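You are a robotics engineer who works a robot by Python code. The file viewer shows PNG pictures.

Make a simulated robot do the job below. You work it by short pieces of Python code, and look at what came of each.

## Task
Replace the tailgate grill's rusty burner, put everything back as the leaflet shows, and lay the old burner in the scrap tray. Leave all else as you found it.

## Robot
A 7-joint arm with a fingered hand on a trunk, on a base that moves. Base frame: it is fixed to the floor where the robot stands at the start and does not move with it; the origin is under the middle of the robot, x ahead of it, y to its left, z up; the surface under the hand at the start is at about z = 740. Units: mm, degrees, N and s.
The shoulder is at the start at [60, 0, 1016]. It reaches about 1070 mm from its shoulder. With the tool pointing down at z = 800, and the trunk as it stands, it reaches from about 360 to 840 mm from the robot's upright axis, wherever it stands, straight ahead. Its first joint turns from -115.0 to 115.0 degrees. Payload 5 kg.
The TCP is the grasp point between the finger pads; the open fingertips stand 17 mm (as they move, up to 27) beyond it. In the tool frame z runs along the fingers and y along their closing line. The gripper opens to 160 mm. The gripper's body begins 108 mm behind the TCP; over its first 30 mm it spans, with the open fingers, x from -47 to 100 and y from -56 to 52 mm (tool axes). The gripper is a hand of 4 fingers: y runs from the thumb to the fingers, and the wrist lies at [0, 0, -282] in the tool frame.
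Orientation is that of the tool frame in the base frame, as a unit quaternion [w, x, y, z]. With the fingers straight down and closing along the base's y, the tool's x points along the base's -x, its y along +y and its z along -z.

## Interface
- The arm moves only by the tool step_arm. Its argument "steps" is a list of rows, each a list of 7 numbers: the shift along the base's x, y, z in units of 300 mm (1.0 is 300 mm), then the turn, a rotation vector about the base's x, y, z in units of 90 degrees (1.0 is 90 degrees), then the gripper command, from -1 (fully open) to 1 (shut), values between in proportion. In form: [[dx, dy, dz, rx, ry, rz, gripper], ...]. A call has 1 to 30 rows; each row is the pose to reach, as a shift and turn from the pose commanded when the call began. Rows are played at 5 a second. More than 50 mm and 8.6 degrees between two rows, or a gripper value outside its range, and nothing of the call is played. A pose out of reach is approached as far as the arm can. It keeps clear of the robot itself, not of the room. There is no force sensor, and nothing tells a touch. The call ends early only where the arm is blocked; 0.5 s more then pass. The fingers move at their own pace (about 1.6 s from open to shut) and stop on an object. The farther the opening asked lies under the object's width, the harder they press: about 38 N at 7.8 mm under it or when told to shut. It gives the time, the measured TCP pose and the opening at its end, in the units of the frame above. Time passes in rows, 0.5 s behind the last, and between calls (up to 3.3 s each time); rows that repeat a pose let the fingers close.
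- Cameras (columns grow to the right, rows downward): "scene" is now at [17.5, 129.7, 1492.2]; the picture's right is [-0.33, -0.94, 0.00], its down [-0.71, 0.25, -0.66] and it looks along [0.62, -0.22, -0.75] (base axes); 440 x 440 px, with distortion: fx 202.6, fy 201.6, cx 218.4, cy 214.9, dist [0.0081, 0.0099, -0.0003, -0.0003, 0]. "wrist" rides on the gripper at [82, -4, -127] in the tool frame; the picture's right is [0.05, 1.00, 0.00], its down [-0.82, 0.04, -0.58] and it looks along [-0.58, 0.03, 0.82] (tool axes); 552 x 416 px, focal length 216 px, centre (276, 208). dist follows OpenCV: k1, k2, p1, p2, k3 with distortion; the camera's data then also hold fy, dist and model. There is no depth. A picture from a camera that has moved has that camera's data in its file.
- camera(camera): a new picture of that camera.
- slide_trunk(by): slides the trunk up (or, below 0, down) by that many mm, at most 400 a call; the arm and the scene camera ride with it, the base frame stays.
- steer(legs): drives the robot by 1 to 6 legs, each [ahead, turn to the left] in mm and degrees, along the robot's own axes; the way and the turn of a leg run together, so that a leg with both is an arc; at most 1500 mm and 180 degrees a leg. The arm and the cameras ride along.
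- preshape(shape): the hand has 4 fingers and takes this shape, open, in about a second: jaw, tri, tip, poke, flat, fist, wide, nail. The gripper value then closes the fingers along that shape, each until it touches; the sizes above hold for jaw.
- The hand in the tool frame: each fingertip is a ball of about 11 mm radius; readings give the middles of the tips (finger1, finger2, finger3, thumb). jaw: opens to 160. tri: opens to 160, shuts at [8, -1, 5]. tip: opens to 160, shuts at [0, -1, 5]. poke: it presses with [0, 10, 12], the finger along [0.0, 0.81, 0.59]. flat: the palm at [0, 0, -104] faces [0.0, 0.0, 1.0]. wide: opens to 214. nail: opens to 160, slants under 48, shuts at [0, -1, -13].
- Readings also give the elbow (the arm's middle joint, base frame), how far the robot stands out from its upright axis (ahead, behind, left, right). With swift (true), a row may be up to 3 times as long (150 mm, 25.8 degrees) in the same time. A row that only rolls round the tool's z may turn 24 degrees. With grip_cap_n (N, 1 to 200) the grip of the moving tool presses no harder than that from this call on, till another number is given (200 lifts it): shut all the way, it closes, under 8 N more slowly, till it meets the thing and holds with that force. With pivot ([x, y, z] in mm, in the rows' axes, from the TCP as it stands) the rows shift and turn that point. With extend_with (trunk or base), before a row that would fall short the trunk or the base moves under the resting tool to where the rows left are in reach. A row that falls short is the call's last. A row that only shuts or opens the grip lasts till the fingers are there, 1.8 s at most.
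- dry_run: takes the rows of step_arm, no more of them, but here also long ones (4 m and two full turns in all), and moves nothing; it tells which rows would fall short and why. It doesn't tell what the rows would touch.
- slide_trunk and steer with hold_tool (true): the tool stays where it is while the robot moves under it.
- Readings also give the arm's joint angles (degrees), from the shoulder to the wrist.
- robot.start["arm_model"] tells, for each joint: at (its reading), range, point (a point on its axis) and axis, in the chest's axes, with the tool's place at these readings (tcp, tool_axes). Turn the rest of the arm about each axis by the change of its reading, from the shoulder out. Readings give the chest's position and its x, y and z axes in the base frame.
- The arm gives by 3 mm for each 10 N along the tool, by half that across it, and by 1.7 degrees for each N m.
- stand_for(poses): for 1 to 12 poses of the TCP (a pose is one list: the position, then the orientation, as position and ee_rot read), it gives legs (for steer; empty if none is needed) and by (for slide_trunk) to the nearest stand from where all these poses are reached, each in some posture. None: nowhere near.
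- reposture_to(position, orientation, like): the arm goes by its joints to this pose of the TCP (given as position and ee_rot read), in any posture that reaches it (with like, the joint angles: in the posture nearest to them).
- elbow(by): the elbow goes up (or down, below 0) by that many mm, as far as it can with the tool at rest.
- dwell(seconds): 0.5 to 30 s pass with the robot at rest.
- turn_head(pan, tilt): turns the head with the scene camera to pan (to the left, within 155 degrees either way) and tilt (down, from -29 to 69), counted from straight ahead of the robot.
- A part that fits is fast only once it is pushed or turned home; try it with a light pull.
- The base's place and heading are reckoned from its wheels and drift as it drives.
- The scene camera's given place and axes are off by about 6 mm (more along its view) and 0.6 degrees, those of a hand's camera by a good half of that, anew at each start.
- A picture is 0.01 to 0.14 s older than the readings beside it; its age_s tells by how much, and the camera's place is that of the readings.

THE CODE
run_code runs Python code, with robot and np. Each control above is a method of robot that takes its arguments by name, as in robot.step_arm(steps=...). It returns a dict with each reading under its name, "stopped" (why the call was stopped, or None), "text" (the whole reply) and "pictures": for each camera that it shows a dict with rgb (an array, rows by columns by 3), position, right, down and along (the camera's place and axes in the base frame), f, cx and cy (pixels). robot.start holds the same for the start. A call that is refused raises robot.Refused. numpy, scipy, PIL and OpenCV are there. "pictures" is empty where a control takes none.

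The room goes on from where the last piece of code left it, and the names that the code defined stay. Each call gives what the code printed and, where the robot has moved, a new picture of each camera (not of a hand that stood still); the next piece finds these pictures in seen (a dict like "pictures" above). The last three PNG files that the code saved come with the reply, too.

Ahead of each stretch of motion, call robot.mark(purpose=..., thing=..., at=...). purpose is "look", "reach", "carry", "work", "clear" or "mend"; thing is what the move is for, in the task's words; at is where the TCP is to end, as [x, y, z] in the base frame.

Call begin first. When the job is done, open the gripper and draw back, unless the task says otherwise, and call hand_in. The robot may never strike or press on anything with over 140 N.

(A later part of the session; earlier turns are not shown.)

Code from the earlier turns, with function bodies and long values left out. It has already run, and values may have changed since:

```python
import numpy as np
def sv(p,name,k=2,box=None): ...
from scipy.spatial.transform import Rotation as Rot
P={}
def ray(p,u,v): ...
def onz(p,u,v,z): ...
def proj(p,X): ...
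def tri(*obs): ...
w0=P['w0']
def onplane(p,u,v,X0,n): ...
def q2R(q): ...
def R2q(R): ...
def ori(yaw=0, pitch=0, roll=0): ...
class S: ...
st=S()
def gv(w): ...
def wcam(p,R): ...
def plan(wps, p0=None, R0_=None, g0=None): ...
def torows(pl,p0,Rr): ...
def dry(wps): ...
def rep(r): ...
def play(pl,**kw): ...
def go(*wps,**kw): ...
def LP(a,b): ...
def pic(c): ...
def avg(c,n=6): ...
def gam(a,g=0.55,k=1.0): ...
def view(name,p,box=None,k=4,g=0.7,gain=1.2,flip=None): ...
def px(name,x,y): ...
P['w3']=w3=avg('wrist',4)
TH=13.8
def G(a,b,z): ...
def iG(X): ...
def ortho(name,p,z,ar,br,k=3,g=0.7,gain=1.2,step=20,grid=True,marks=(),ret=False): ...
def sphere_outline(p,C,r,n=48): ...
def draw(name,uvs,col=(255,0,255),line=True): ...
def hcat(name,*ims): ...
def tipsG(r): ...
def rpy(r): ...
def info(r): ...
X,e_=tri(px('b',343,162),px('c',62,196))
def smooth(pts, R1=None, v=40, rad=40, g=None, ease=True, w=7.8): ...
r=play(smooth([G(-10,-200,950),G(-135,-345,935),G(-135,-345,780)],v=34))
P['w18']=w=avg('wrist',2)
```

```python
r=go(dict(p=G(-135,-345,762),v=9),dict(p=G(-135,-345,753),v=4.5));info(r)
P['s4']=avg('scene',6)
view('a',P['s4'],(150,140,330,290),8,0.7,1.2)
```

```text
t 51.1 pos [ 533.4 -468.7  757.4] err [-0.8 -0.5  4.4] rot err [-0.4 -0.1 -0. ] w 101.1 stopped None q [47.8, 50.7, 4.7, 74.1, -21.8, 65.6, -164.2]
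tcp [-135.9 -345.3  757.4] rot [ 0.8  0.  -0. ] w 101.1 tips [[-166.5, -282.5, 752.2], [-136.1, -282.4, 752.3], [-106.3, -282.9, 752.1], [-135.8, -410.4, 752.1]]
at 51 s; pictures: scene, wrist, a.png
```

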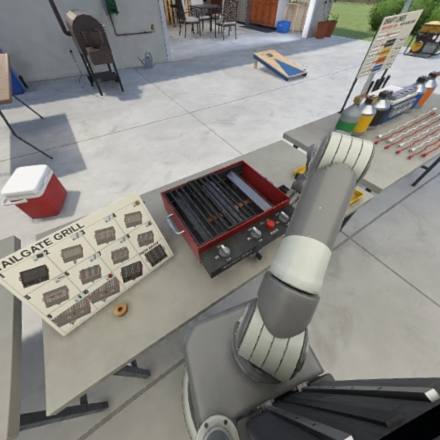

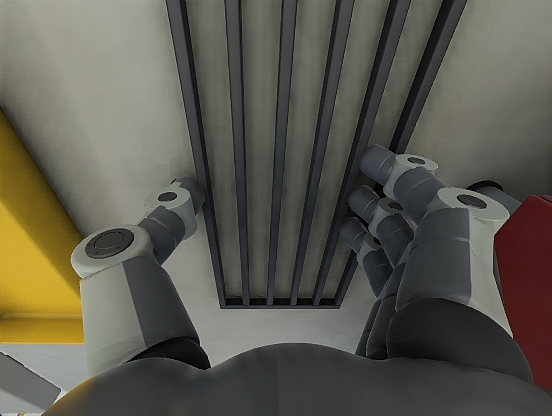

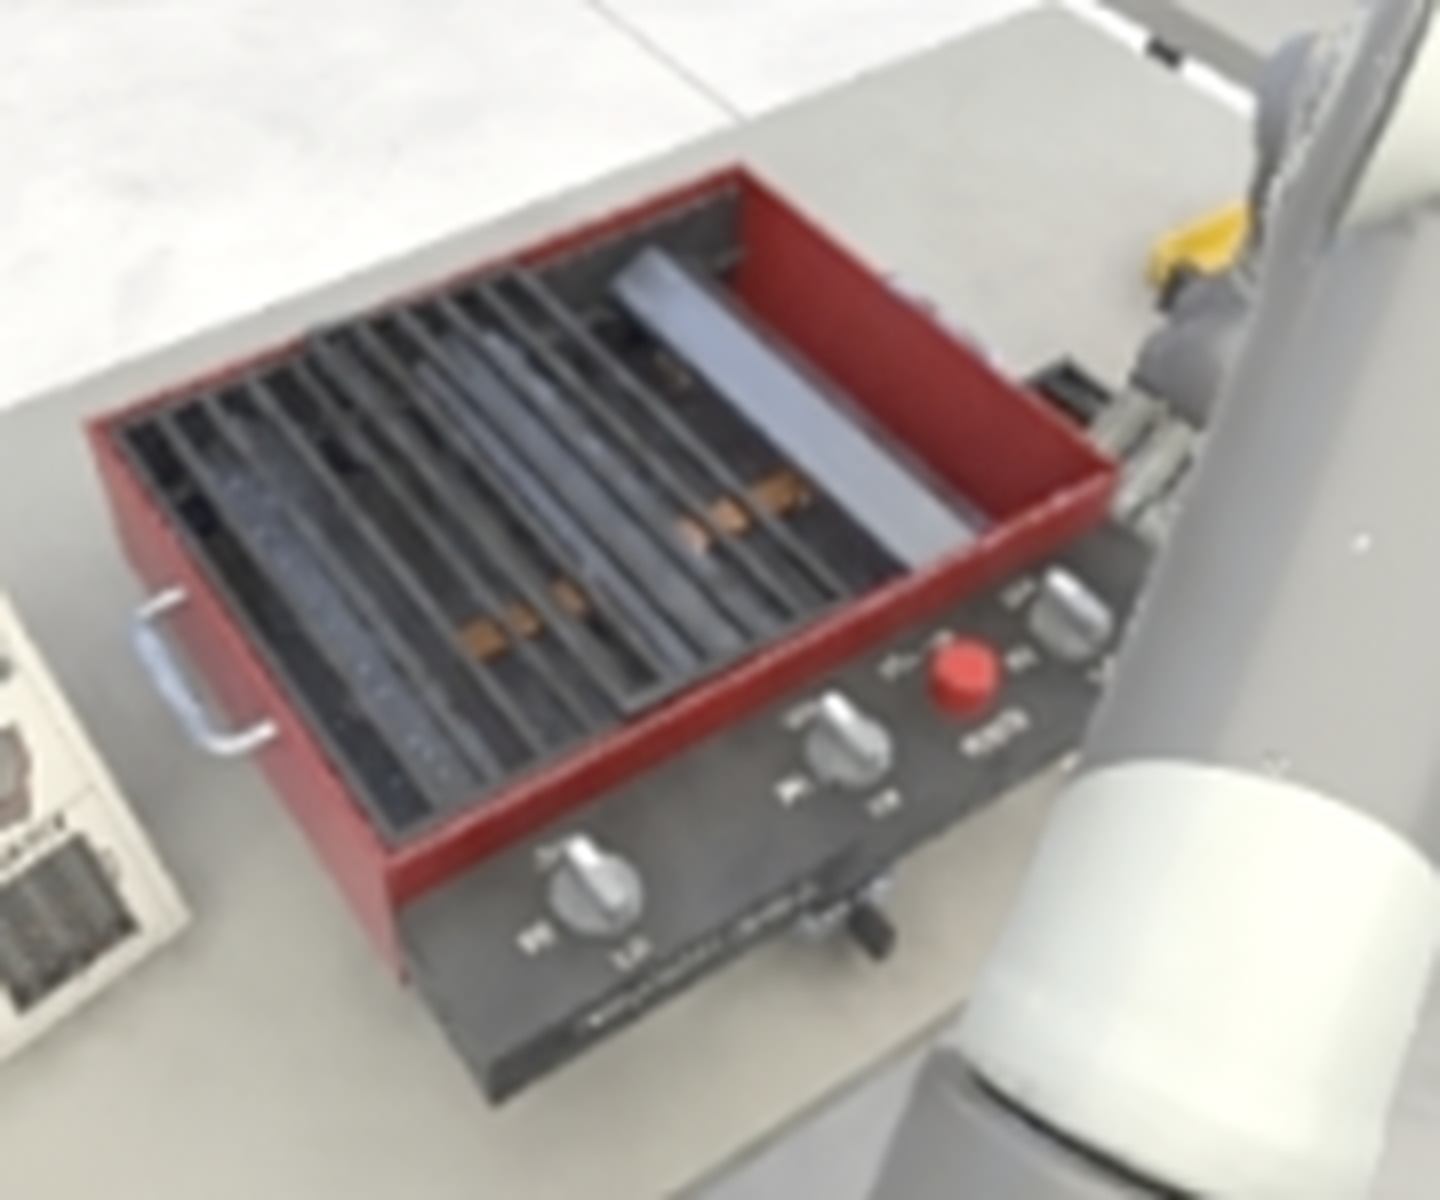

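```python
robot.mark(purpose='clear',thing='right grate',at=G(-135,-346,785).tolist())
r=go(dict(p=G(-135,-346,757),g=gv(110),gnow=True,n=3),dict(p=G(-135,-346.5,765),v=4),dict(p=G(-135,-346.5,785),v=10));info(r)
P['w19']=w=avg('wrist',2)
ortho('a',w,750,(-250,60),(-480,-220),k=3.5)
```

```text
t 53.5 pos [ 533.2 -467.8  785.5] err [-1.3  1.9  0.5] rot err [ 0.1  0.1 -0. ] w 110.0 stopped None q [47.8, 48.9, 4.9, 73.1, -22.8, 69.8, -165.8]
tcp [-135.9 -344.3  785.5] rot [ 1.3  0.1 -0. ] w 110.0 tips [[-166.1, -278.6, 781.5], [-135.7, -277.9, 780.9], [-106.0, -277.2, 781.2], [-136.5, -412.2, 780.2]]
at 54 s; pictures: scene, wrist, a.png
```

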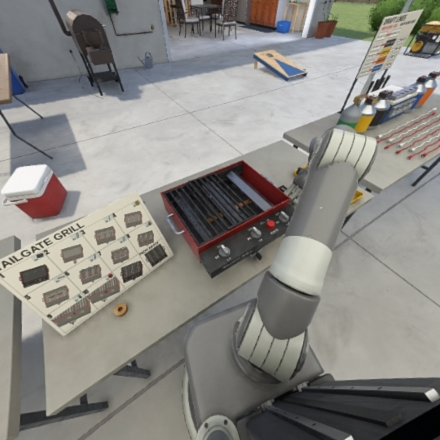

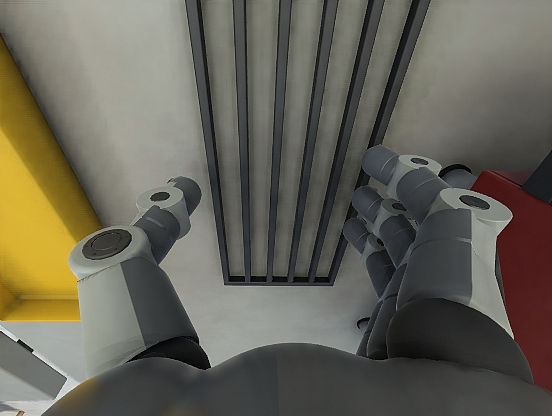

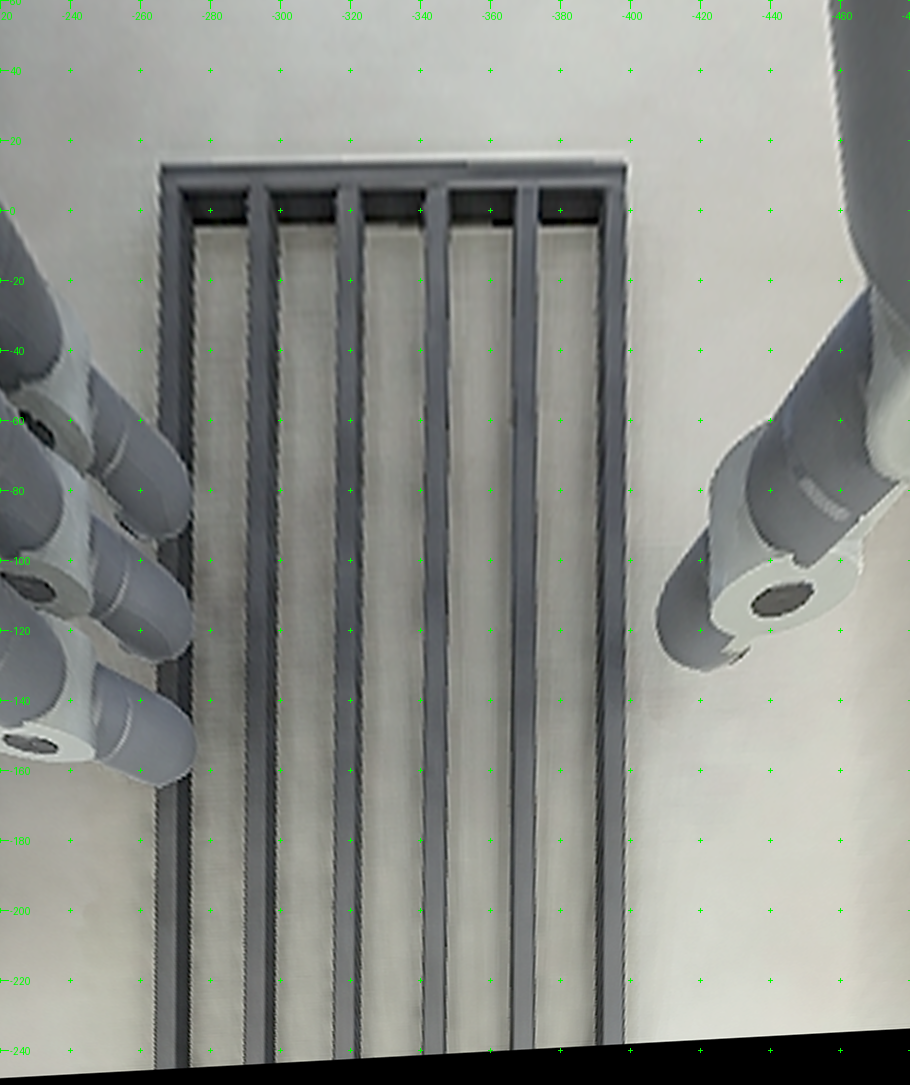

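```python
robot.mark(purpose='reach',thing='middle grate',at=G(0,9,907).tolist())
r=play(smooth([G(-130,-346,950),G(0,-60,955),G(0,9,925)],R1=ori(TH,0,5.5),v=42,rad=60));info(r)
P['w20']=w=avg('wrist',2);print(iG(w['position']))
view('a',w,None,2.6)
ortho('b',w,907,(-100,170),(-120,130),k=4)
```

```text
t 56.9 pos [579.3 -94.  924.6] err [-1.6 -1.7 -0.4] rot err [-0.2 -0.1 -0. ] w 109.9 stopped None q [23.6, 21.8, 13.4, 97.9, -20.9, 74.3, -135.4]
tcp [ -1.9   7.7 924.6] rot [ 5.3 -0.1 -0. ] w 109.9 tips [[-32.2, 73.5, 925.2], [-1.8, 74.3, 924.7], [27.9, 74.9, 925.0], [-2.5, -59.7, 914.5]]
[ -81.7   -8.8 1049.3]
at 57 s; pictures: scene, wrist, a.png, b.png
```

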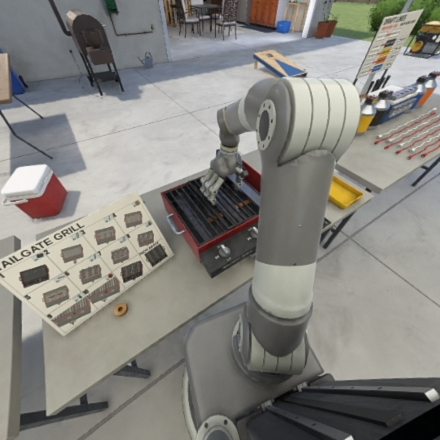

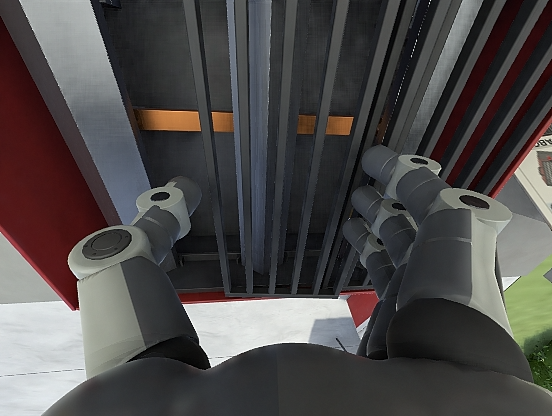

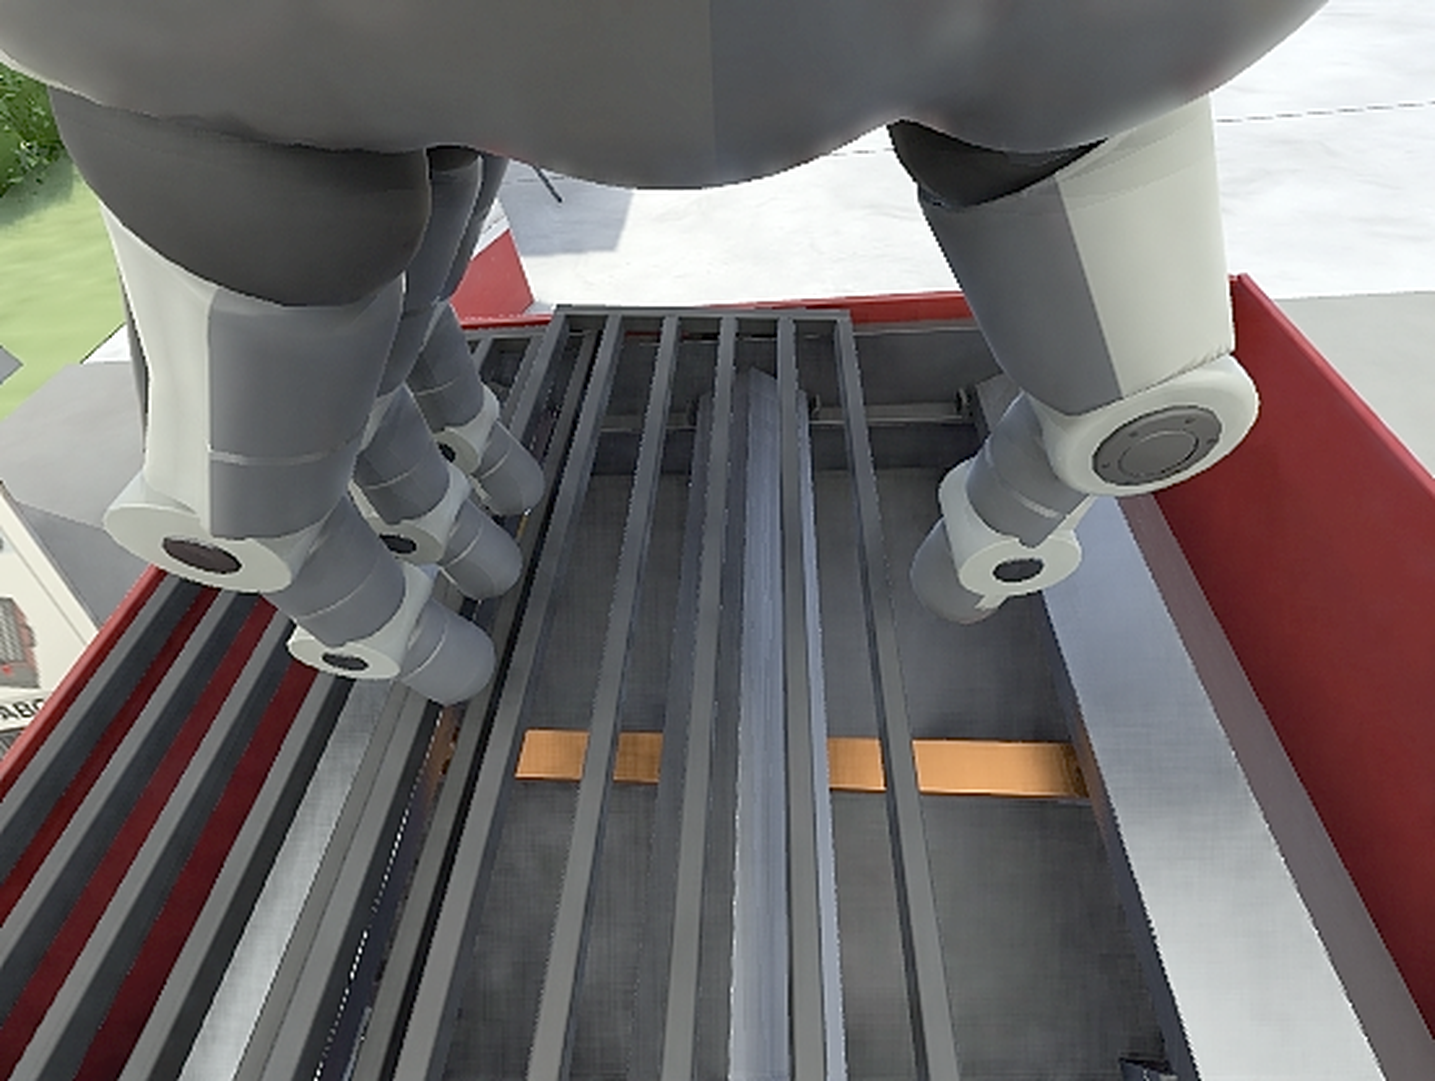

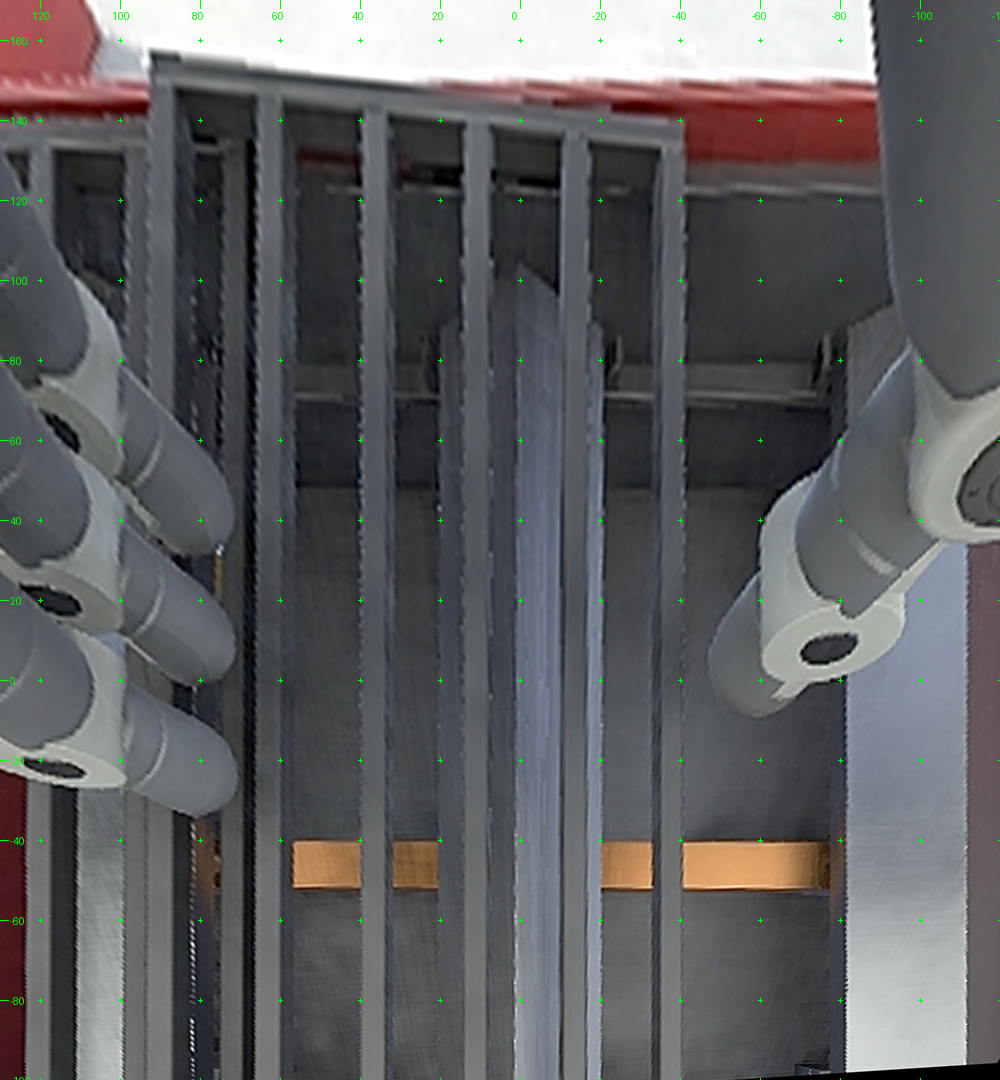

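```python
r=go(dict(p=G(0,10.8,915),R=ori(TH,0,6)),dict(p=G(0,10.8,908)),dict(p=G(0,10.8,896.5),R=ori(TH,0,3.9),n=3));info(r)
tg=tipsG(r)
if tg[:3,2].mean()<911.5 and 892<tg[3,2]<899:
    r=go(dict(g=1.0),dict(n=1));info(r)
    if r['gripper_width']>98:
        robot.mark(purpose='carry',thing='middle grate',at=G(-135,-345,768).tolist())
        r=go(dict(p=G(0,10,907),R=ori(TH,0,6),n=2),dict(p=G(0,9,918),v=6),dict(p=G(0,0,945),R=ori(TH,0,3),v=12));info(r)
P['w21']=w=avg('wrist',2)
view('a',w,None,2.6)
```

```text
t 58.5 pos [581.4 -91.3 907.4] err [ 1.  -0.8 10.9] rot err [2.6 0.4 0.2] w 109.6 stopped None q [24.2, 23.3, 13.8, 98.5, -19.3, 72.2, -135.9]
tcp [  0.8   9.8 907.4] rot [ 6.6 -0.2  0.2] w 109.6 tips [[-29.8, 75.5, 909.3], [0.8, 75.9, 908.5], [30.2, 74.8, 908.4], [0.5, -57.3, 895.9]]
t 59.5 pos [581.3 -91.6 907.3] err [ 0.9 -1.1 10.8] rot err [2.5 0.3 0.2] w 102.3 stopped None q [24.1, 23.2, 13.8, 98.6, -19.3, 72.1, -135.6]
tcp [  0.6   9.5 907.3] rot [ 6.4 -0.3  0.2] w 102.3 tips [[-29.6, 73.9, 908.3], [0.5, 73.9, 908.1], [30.3, 73.3, 909.1], [0.9, -54.8, 895.9]]
t 61.4 pos [581.9 -98.8 944.3] err [-1.1  2.2 -0.7] rot err [-0.1  0.1 -0.1] w 95.0 stopped None q [22.7, 20.0, 13.1, 97.0, -23.5, 76.3, -134.5]
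tcp [ -0.5   2.4 944.3] rot [ 2.9  0.1 -0.1] w 95.0 tips [[-30.8, 61.6, 940.9], [-0.2, 61.5, 940.6], [29.3, 61.7, 939.8], [-1.2, -55.4, 937.7]]
at 61 s; pictures: scene, wrist, a.png
```

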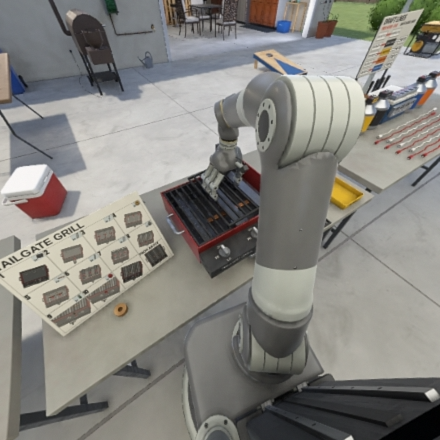

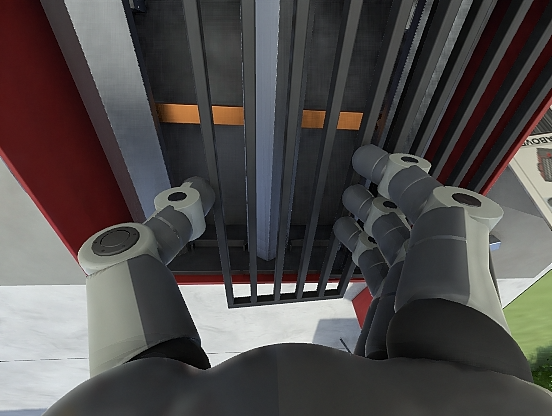

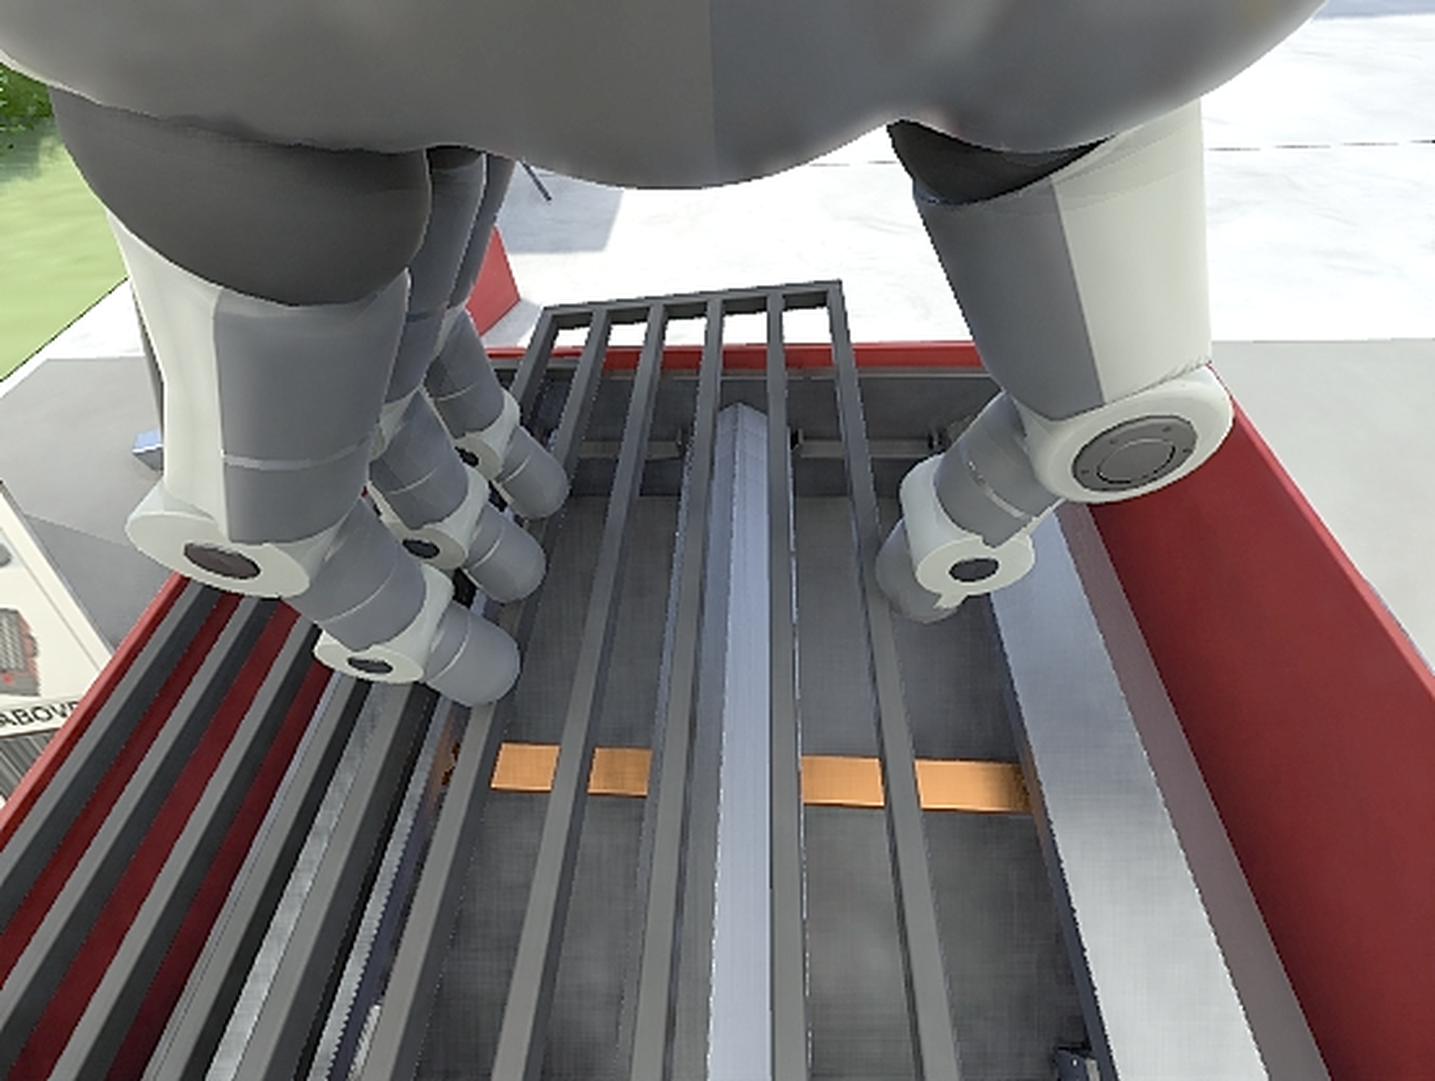

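```python
P['w22']=w=pic('wrist')
view('a',w,None,2.6)
view('b',avg('scene',3),(150,140,290,270),8)
print(robot.dry_run(steps=[[0,0,0,0,0,0,1]])['text'])
```

```text
every row is in reach
fingertips at the last pose, as now bent (base frame): [[540.0, -50.0, 941.0], [569.0, -43.0, 941.0], [598.0, -36.0, 941.0], [597.0, -157.0, 938.0]]
at 61 s; pictures: scene, wrist, a.png, b.png
```

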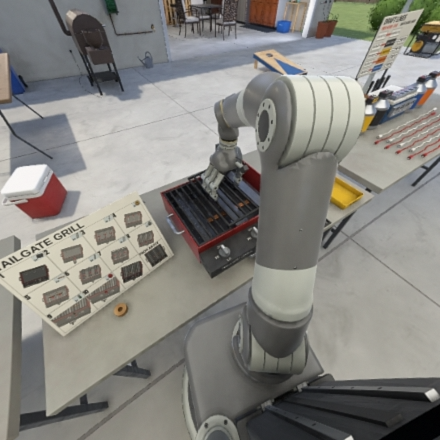

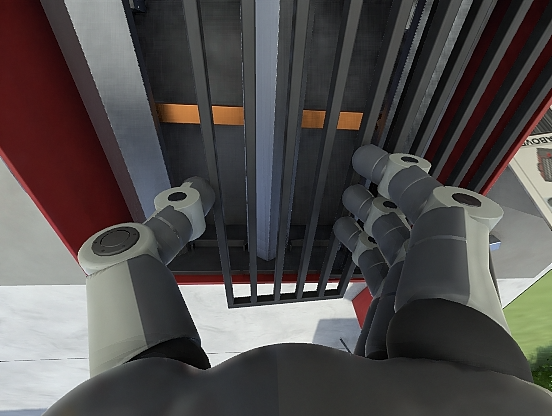

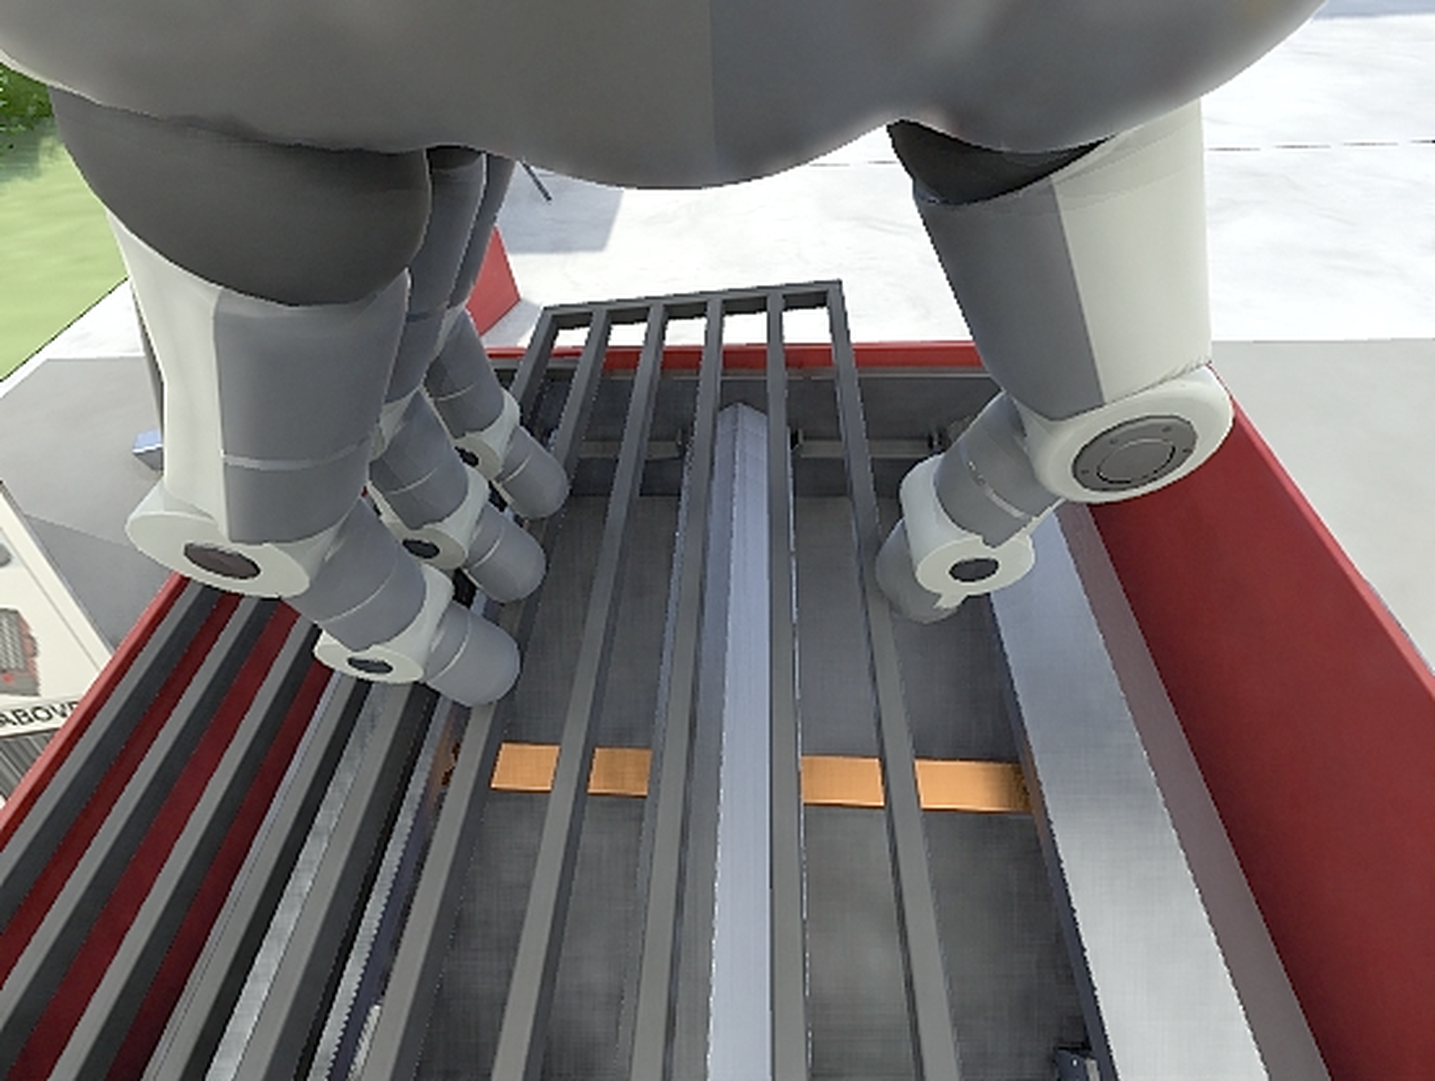

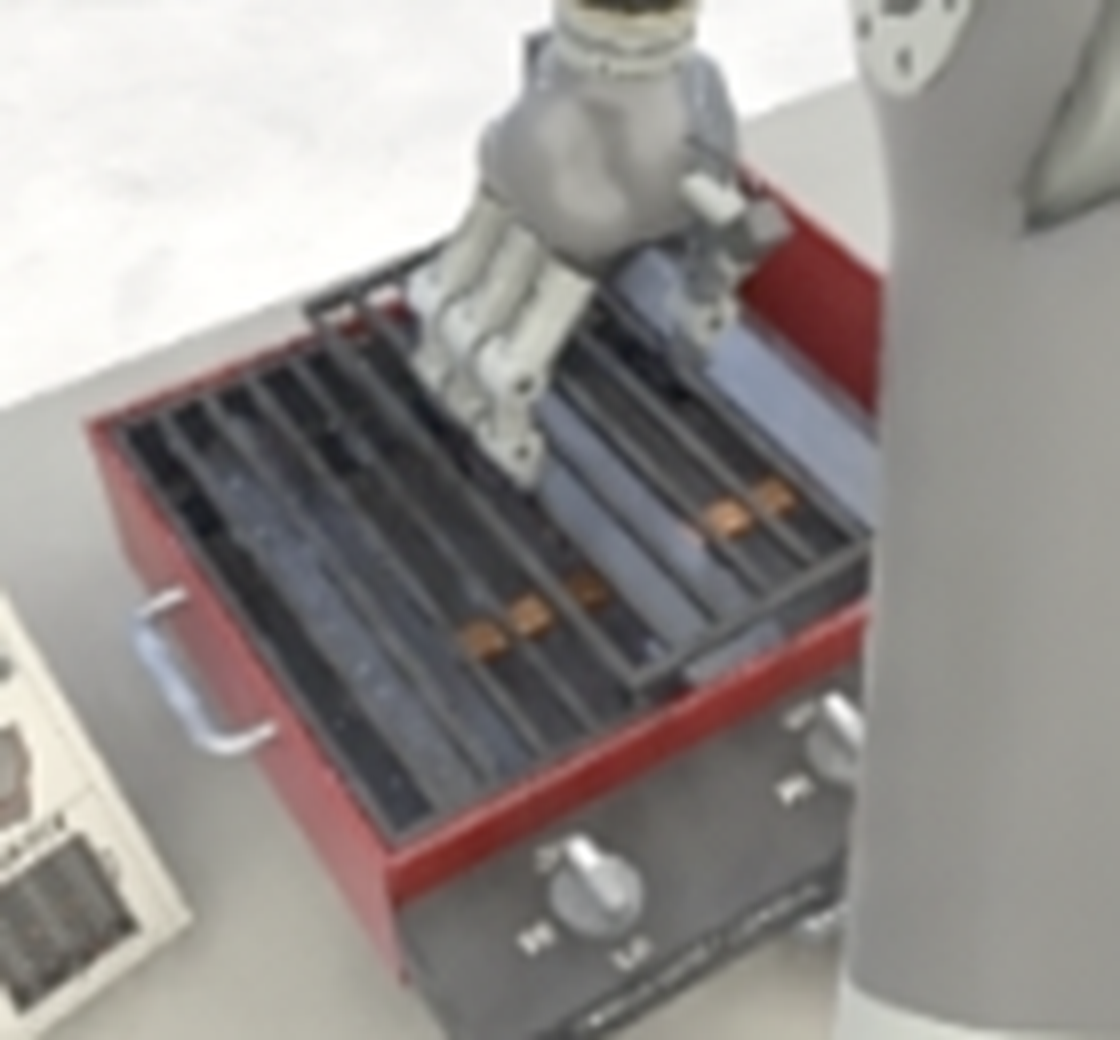

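```python
robot.mark(purpose='mend',thing='middle grate',at=st.p.tolist())
r=robot.dwell(seconds=0.5);print(r['t']);info(r)
P['w23']=w=pic('wrist')
view('a',w,None,2.6)
view('b',avg('scene',3),(150,140,290,270),8)
ortho('c',w,896,(-110,180),(-130,130),k=4)
```

```text
61.9
tcp [ -0.5   2.4 944.3] rot [ 2.9  0.1 -0.1] w 95.0 tips [[-30.8, 61.6, 940.9], [-0.2, 61.5, 940.6], [29.3, 61.7, 939.8], [-1.2, -55.4, 937.7]]
at 62 s; pictures: scene, wrist, a.png, b.png, c.png
```

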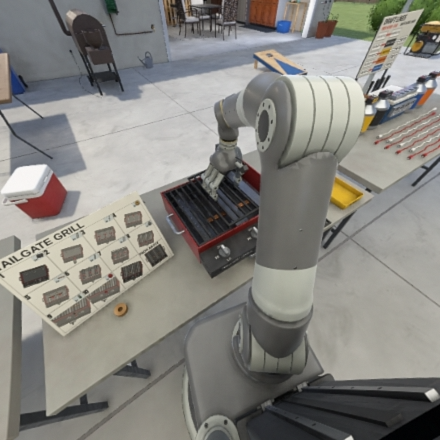

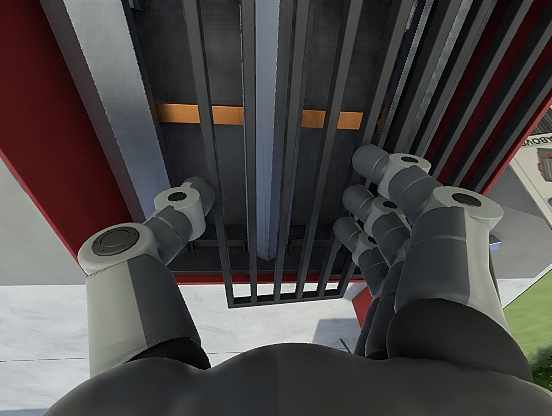

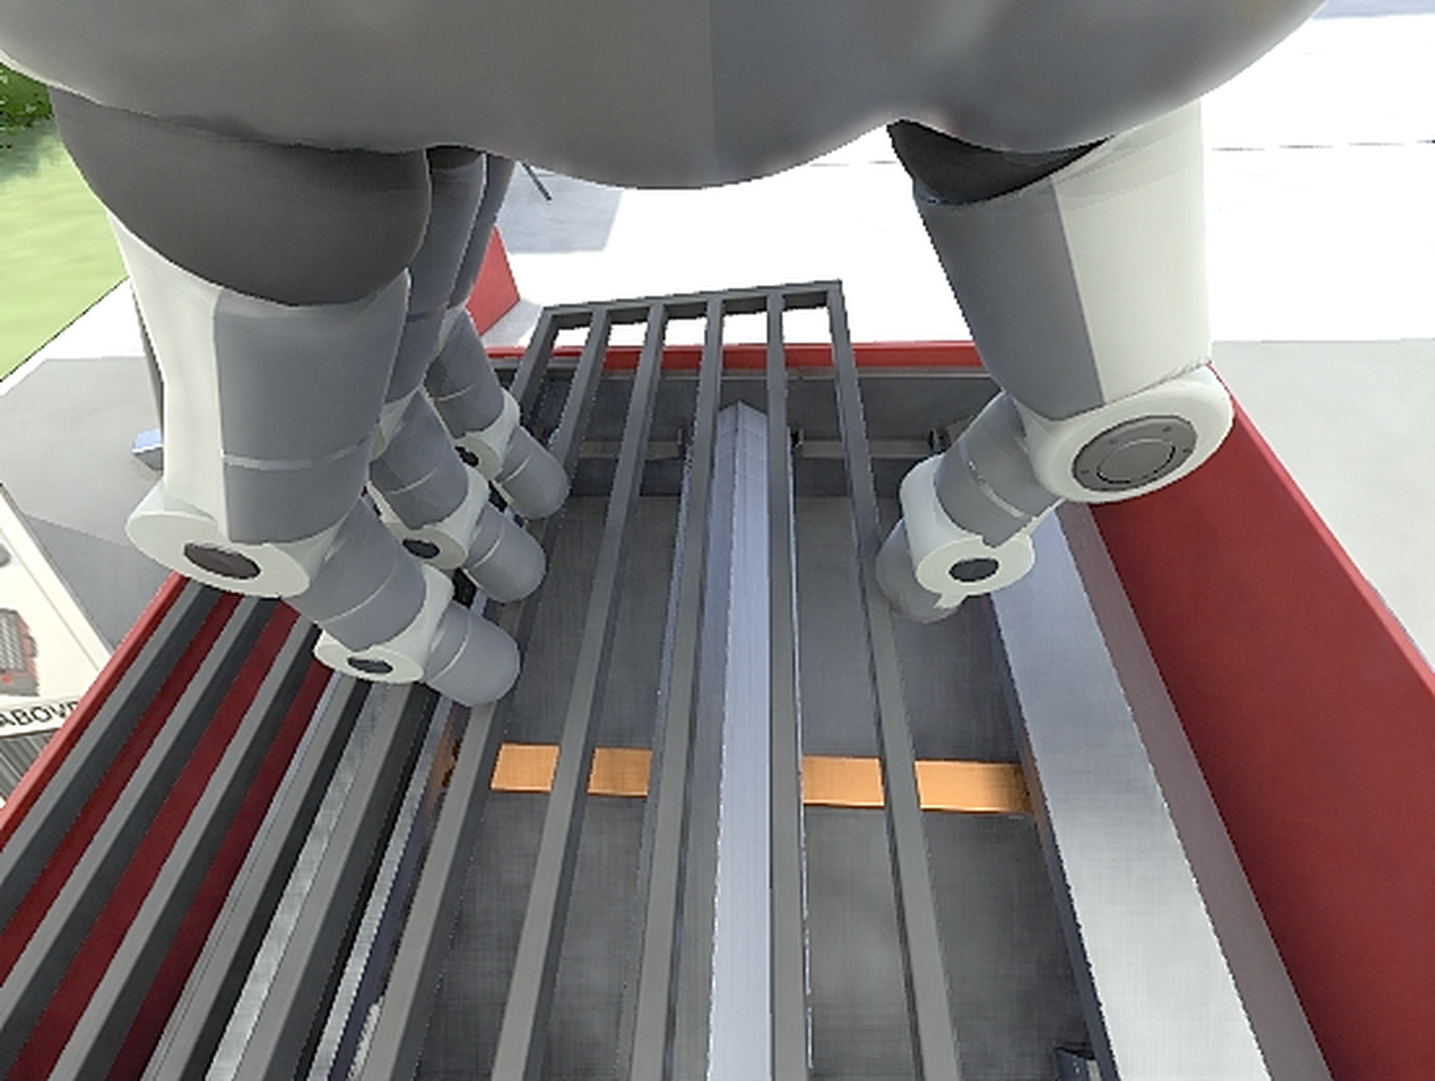

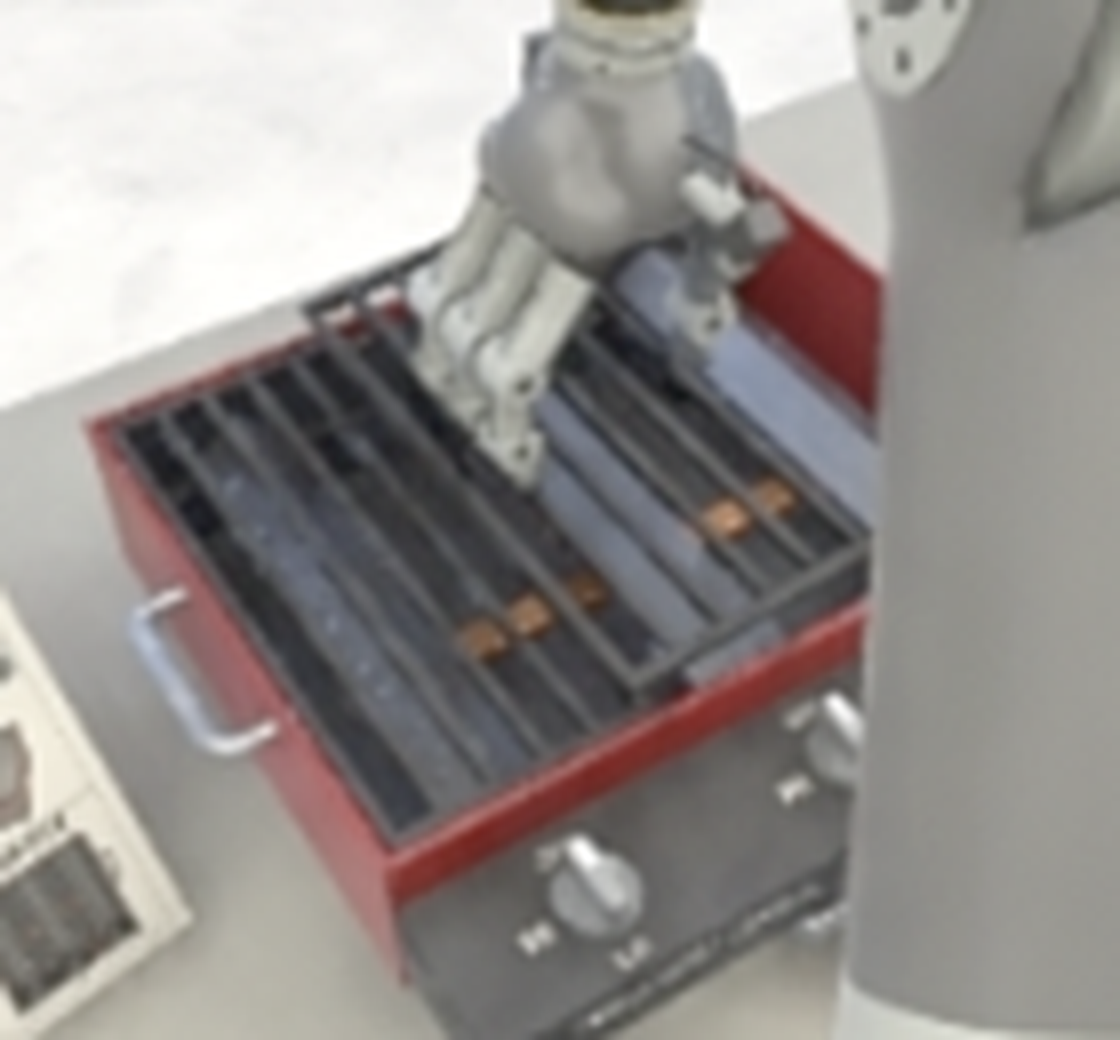

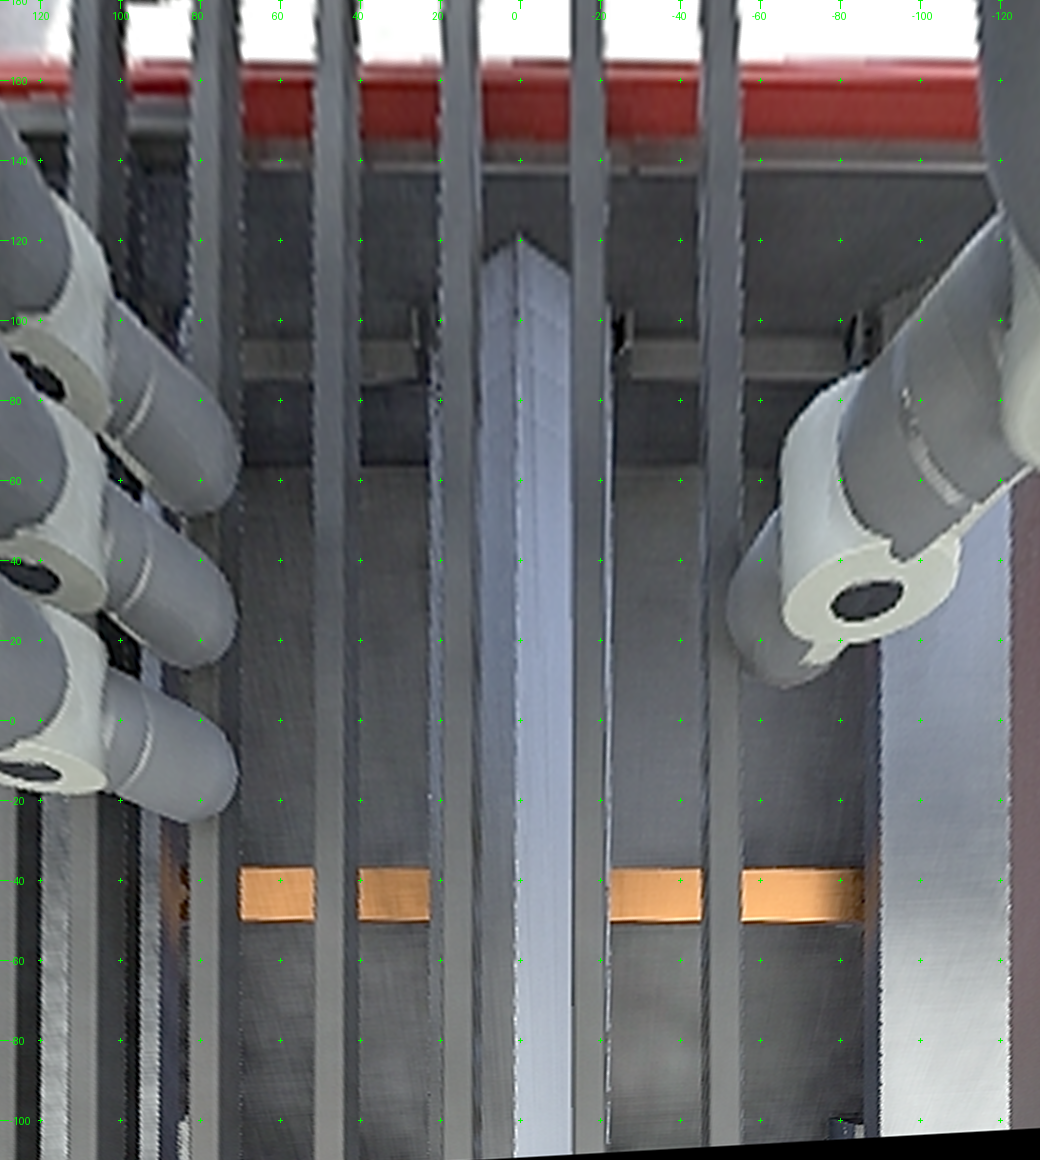

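```python
from scipy.optimize import least_squares
w=P['w23'];view('a',w,(150,90,420,416),4.2,0.7,1.3)
view('b',w,(140,150,260,290),10,0.7,1.5)
view('c',P['w17'],(140,150,260,290),10,0.7,1.5)
print(iG(w['position']))
```

```text
[ -82.8   -8.4 1070.9]
at 62 s; pictures: a.png, b.png, c.png
```

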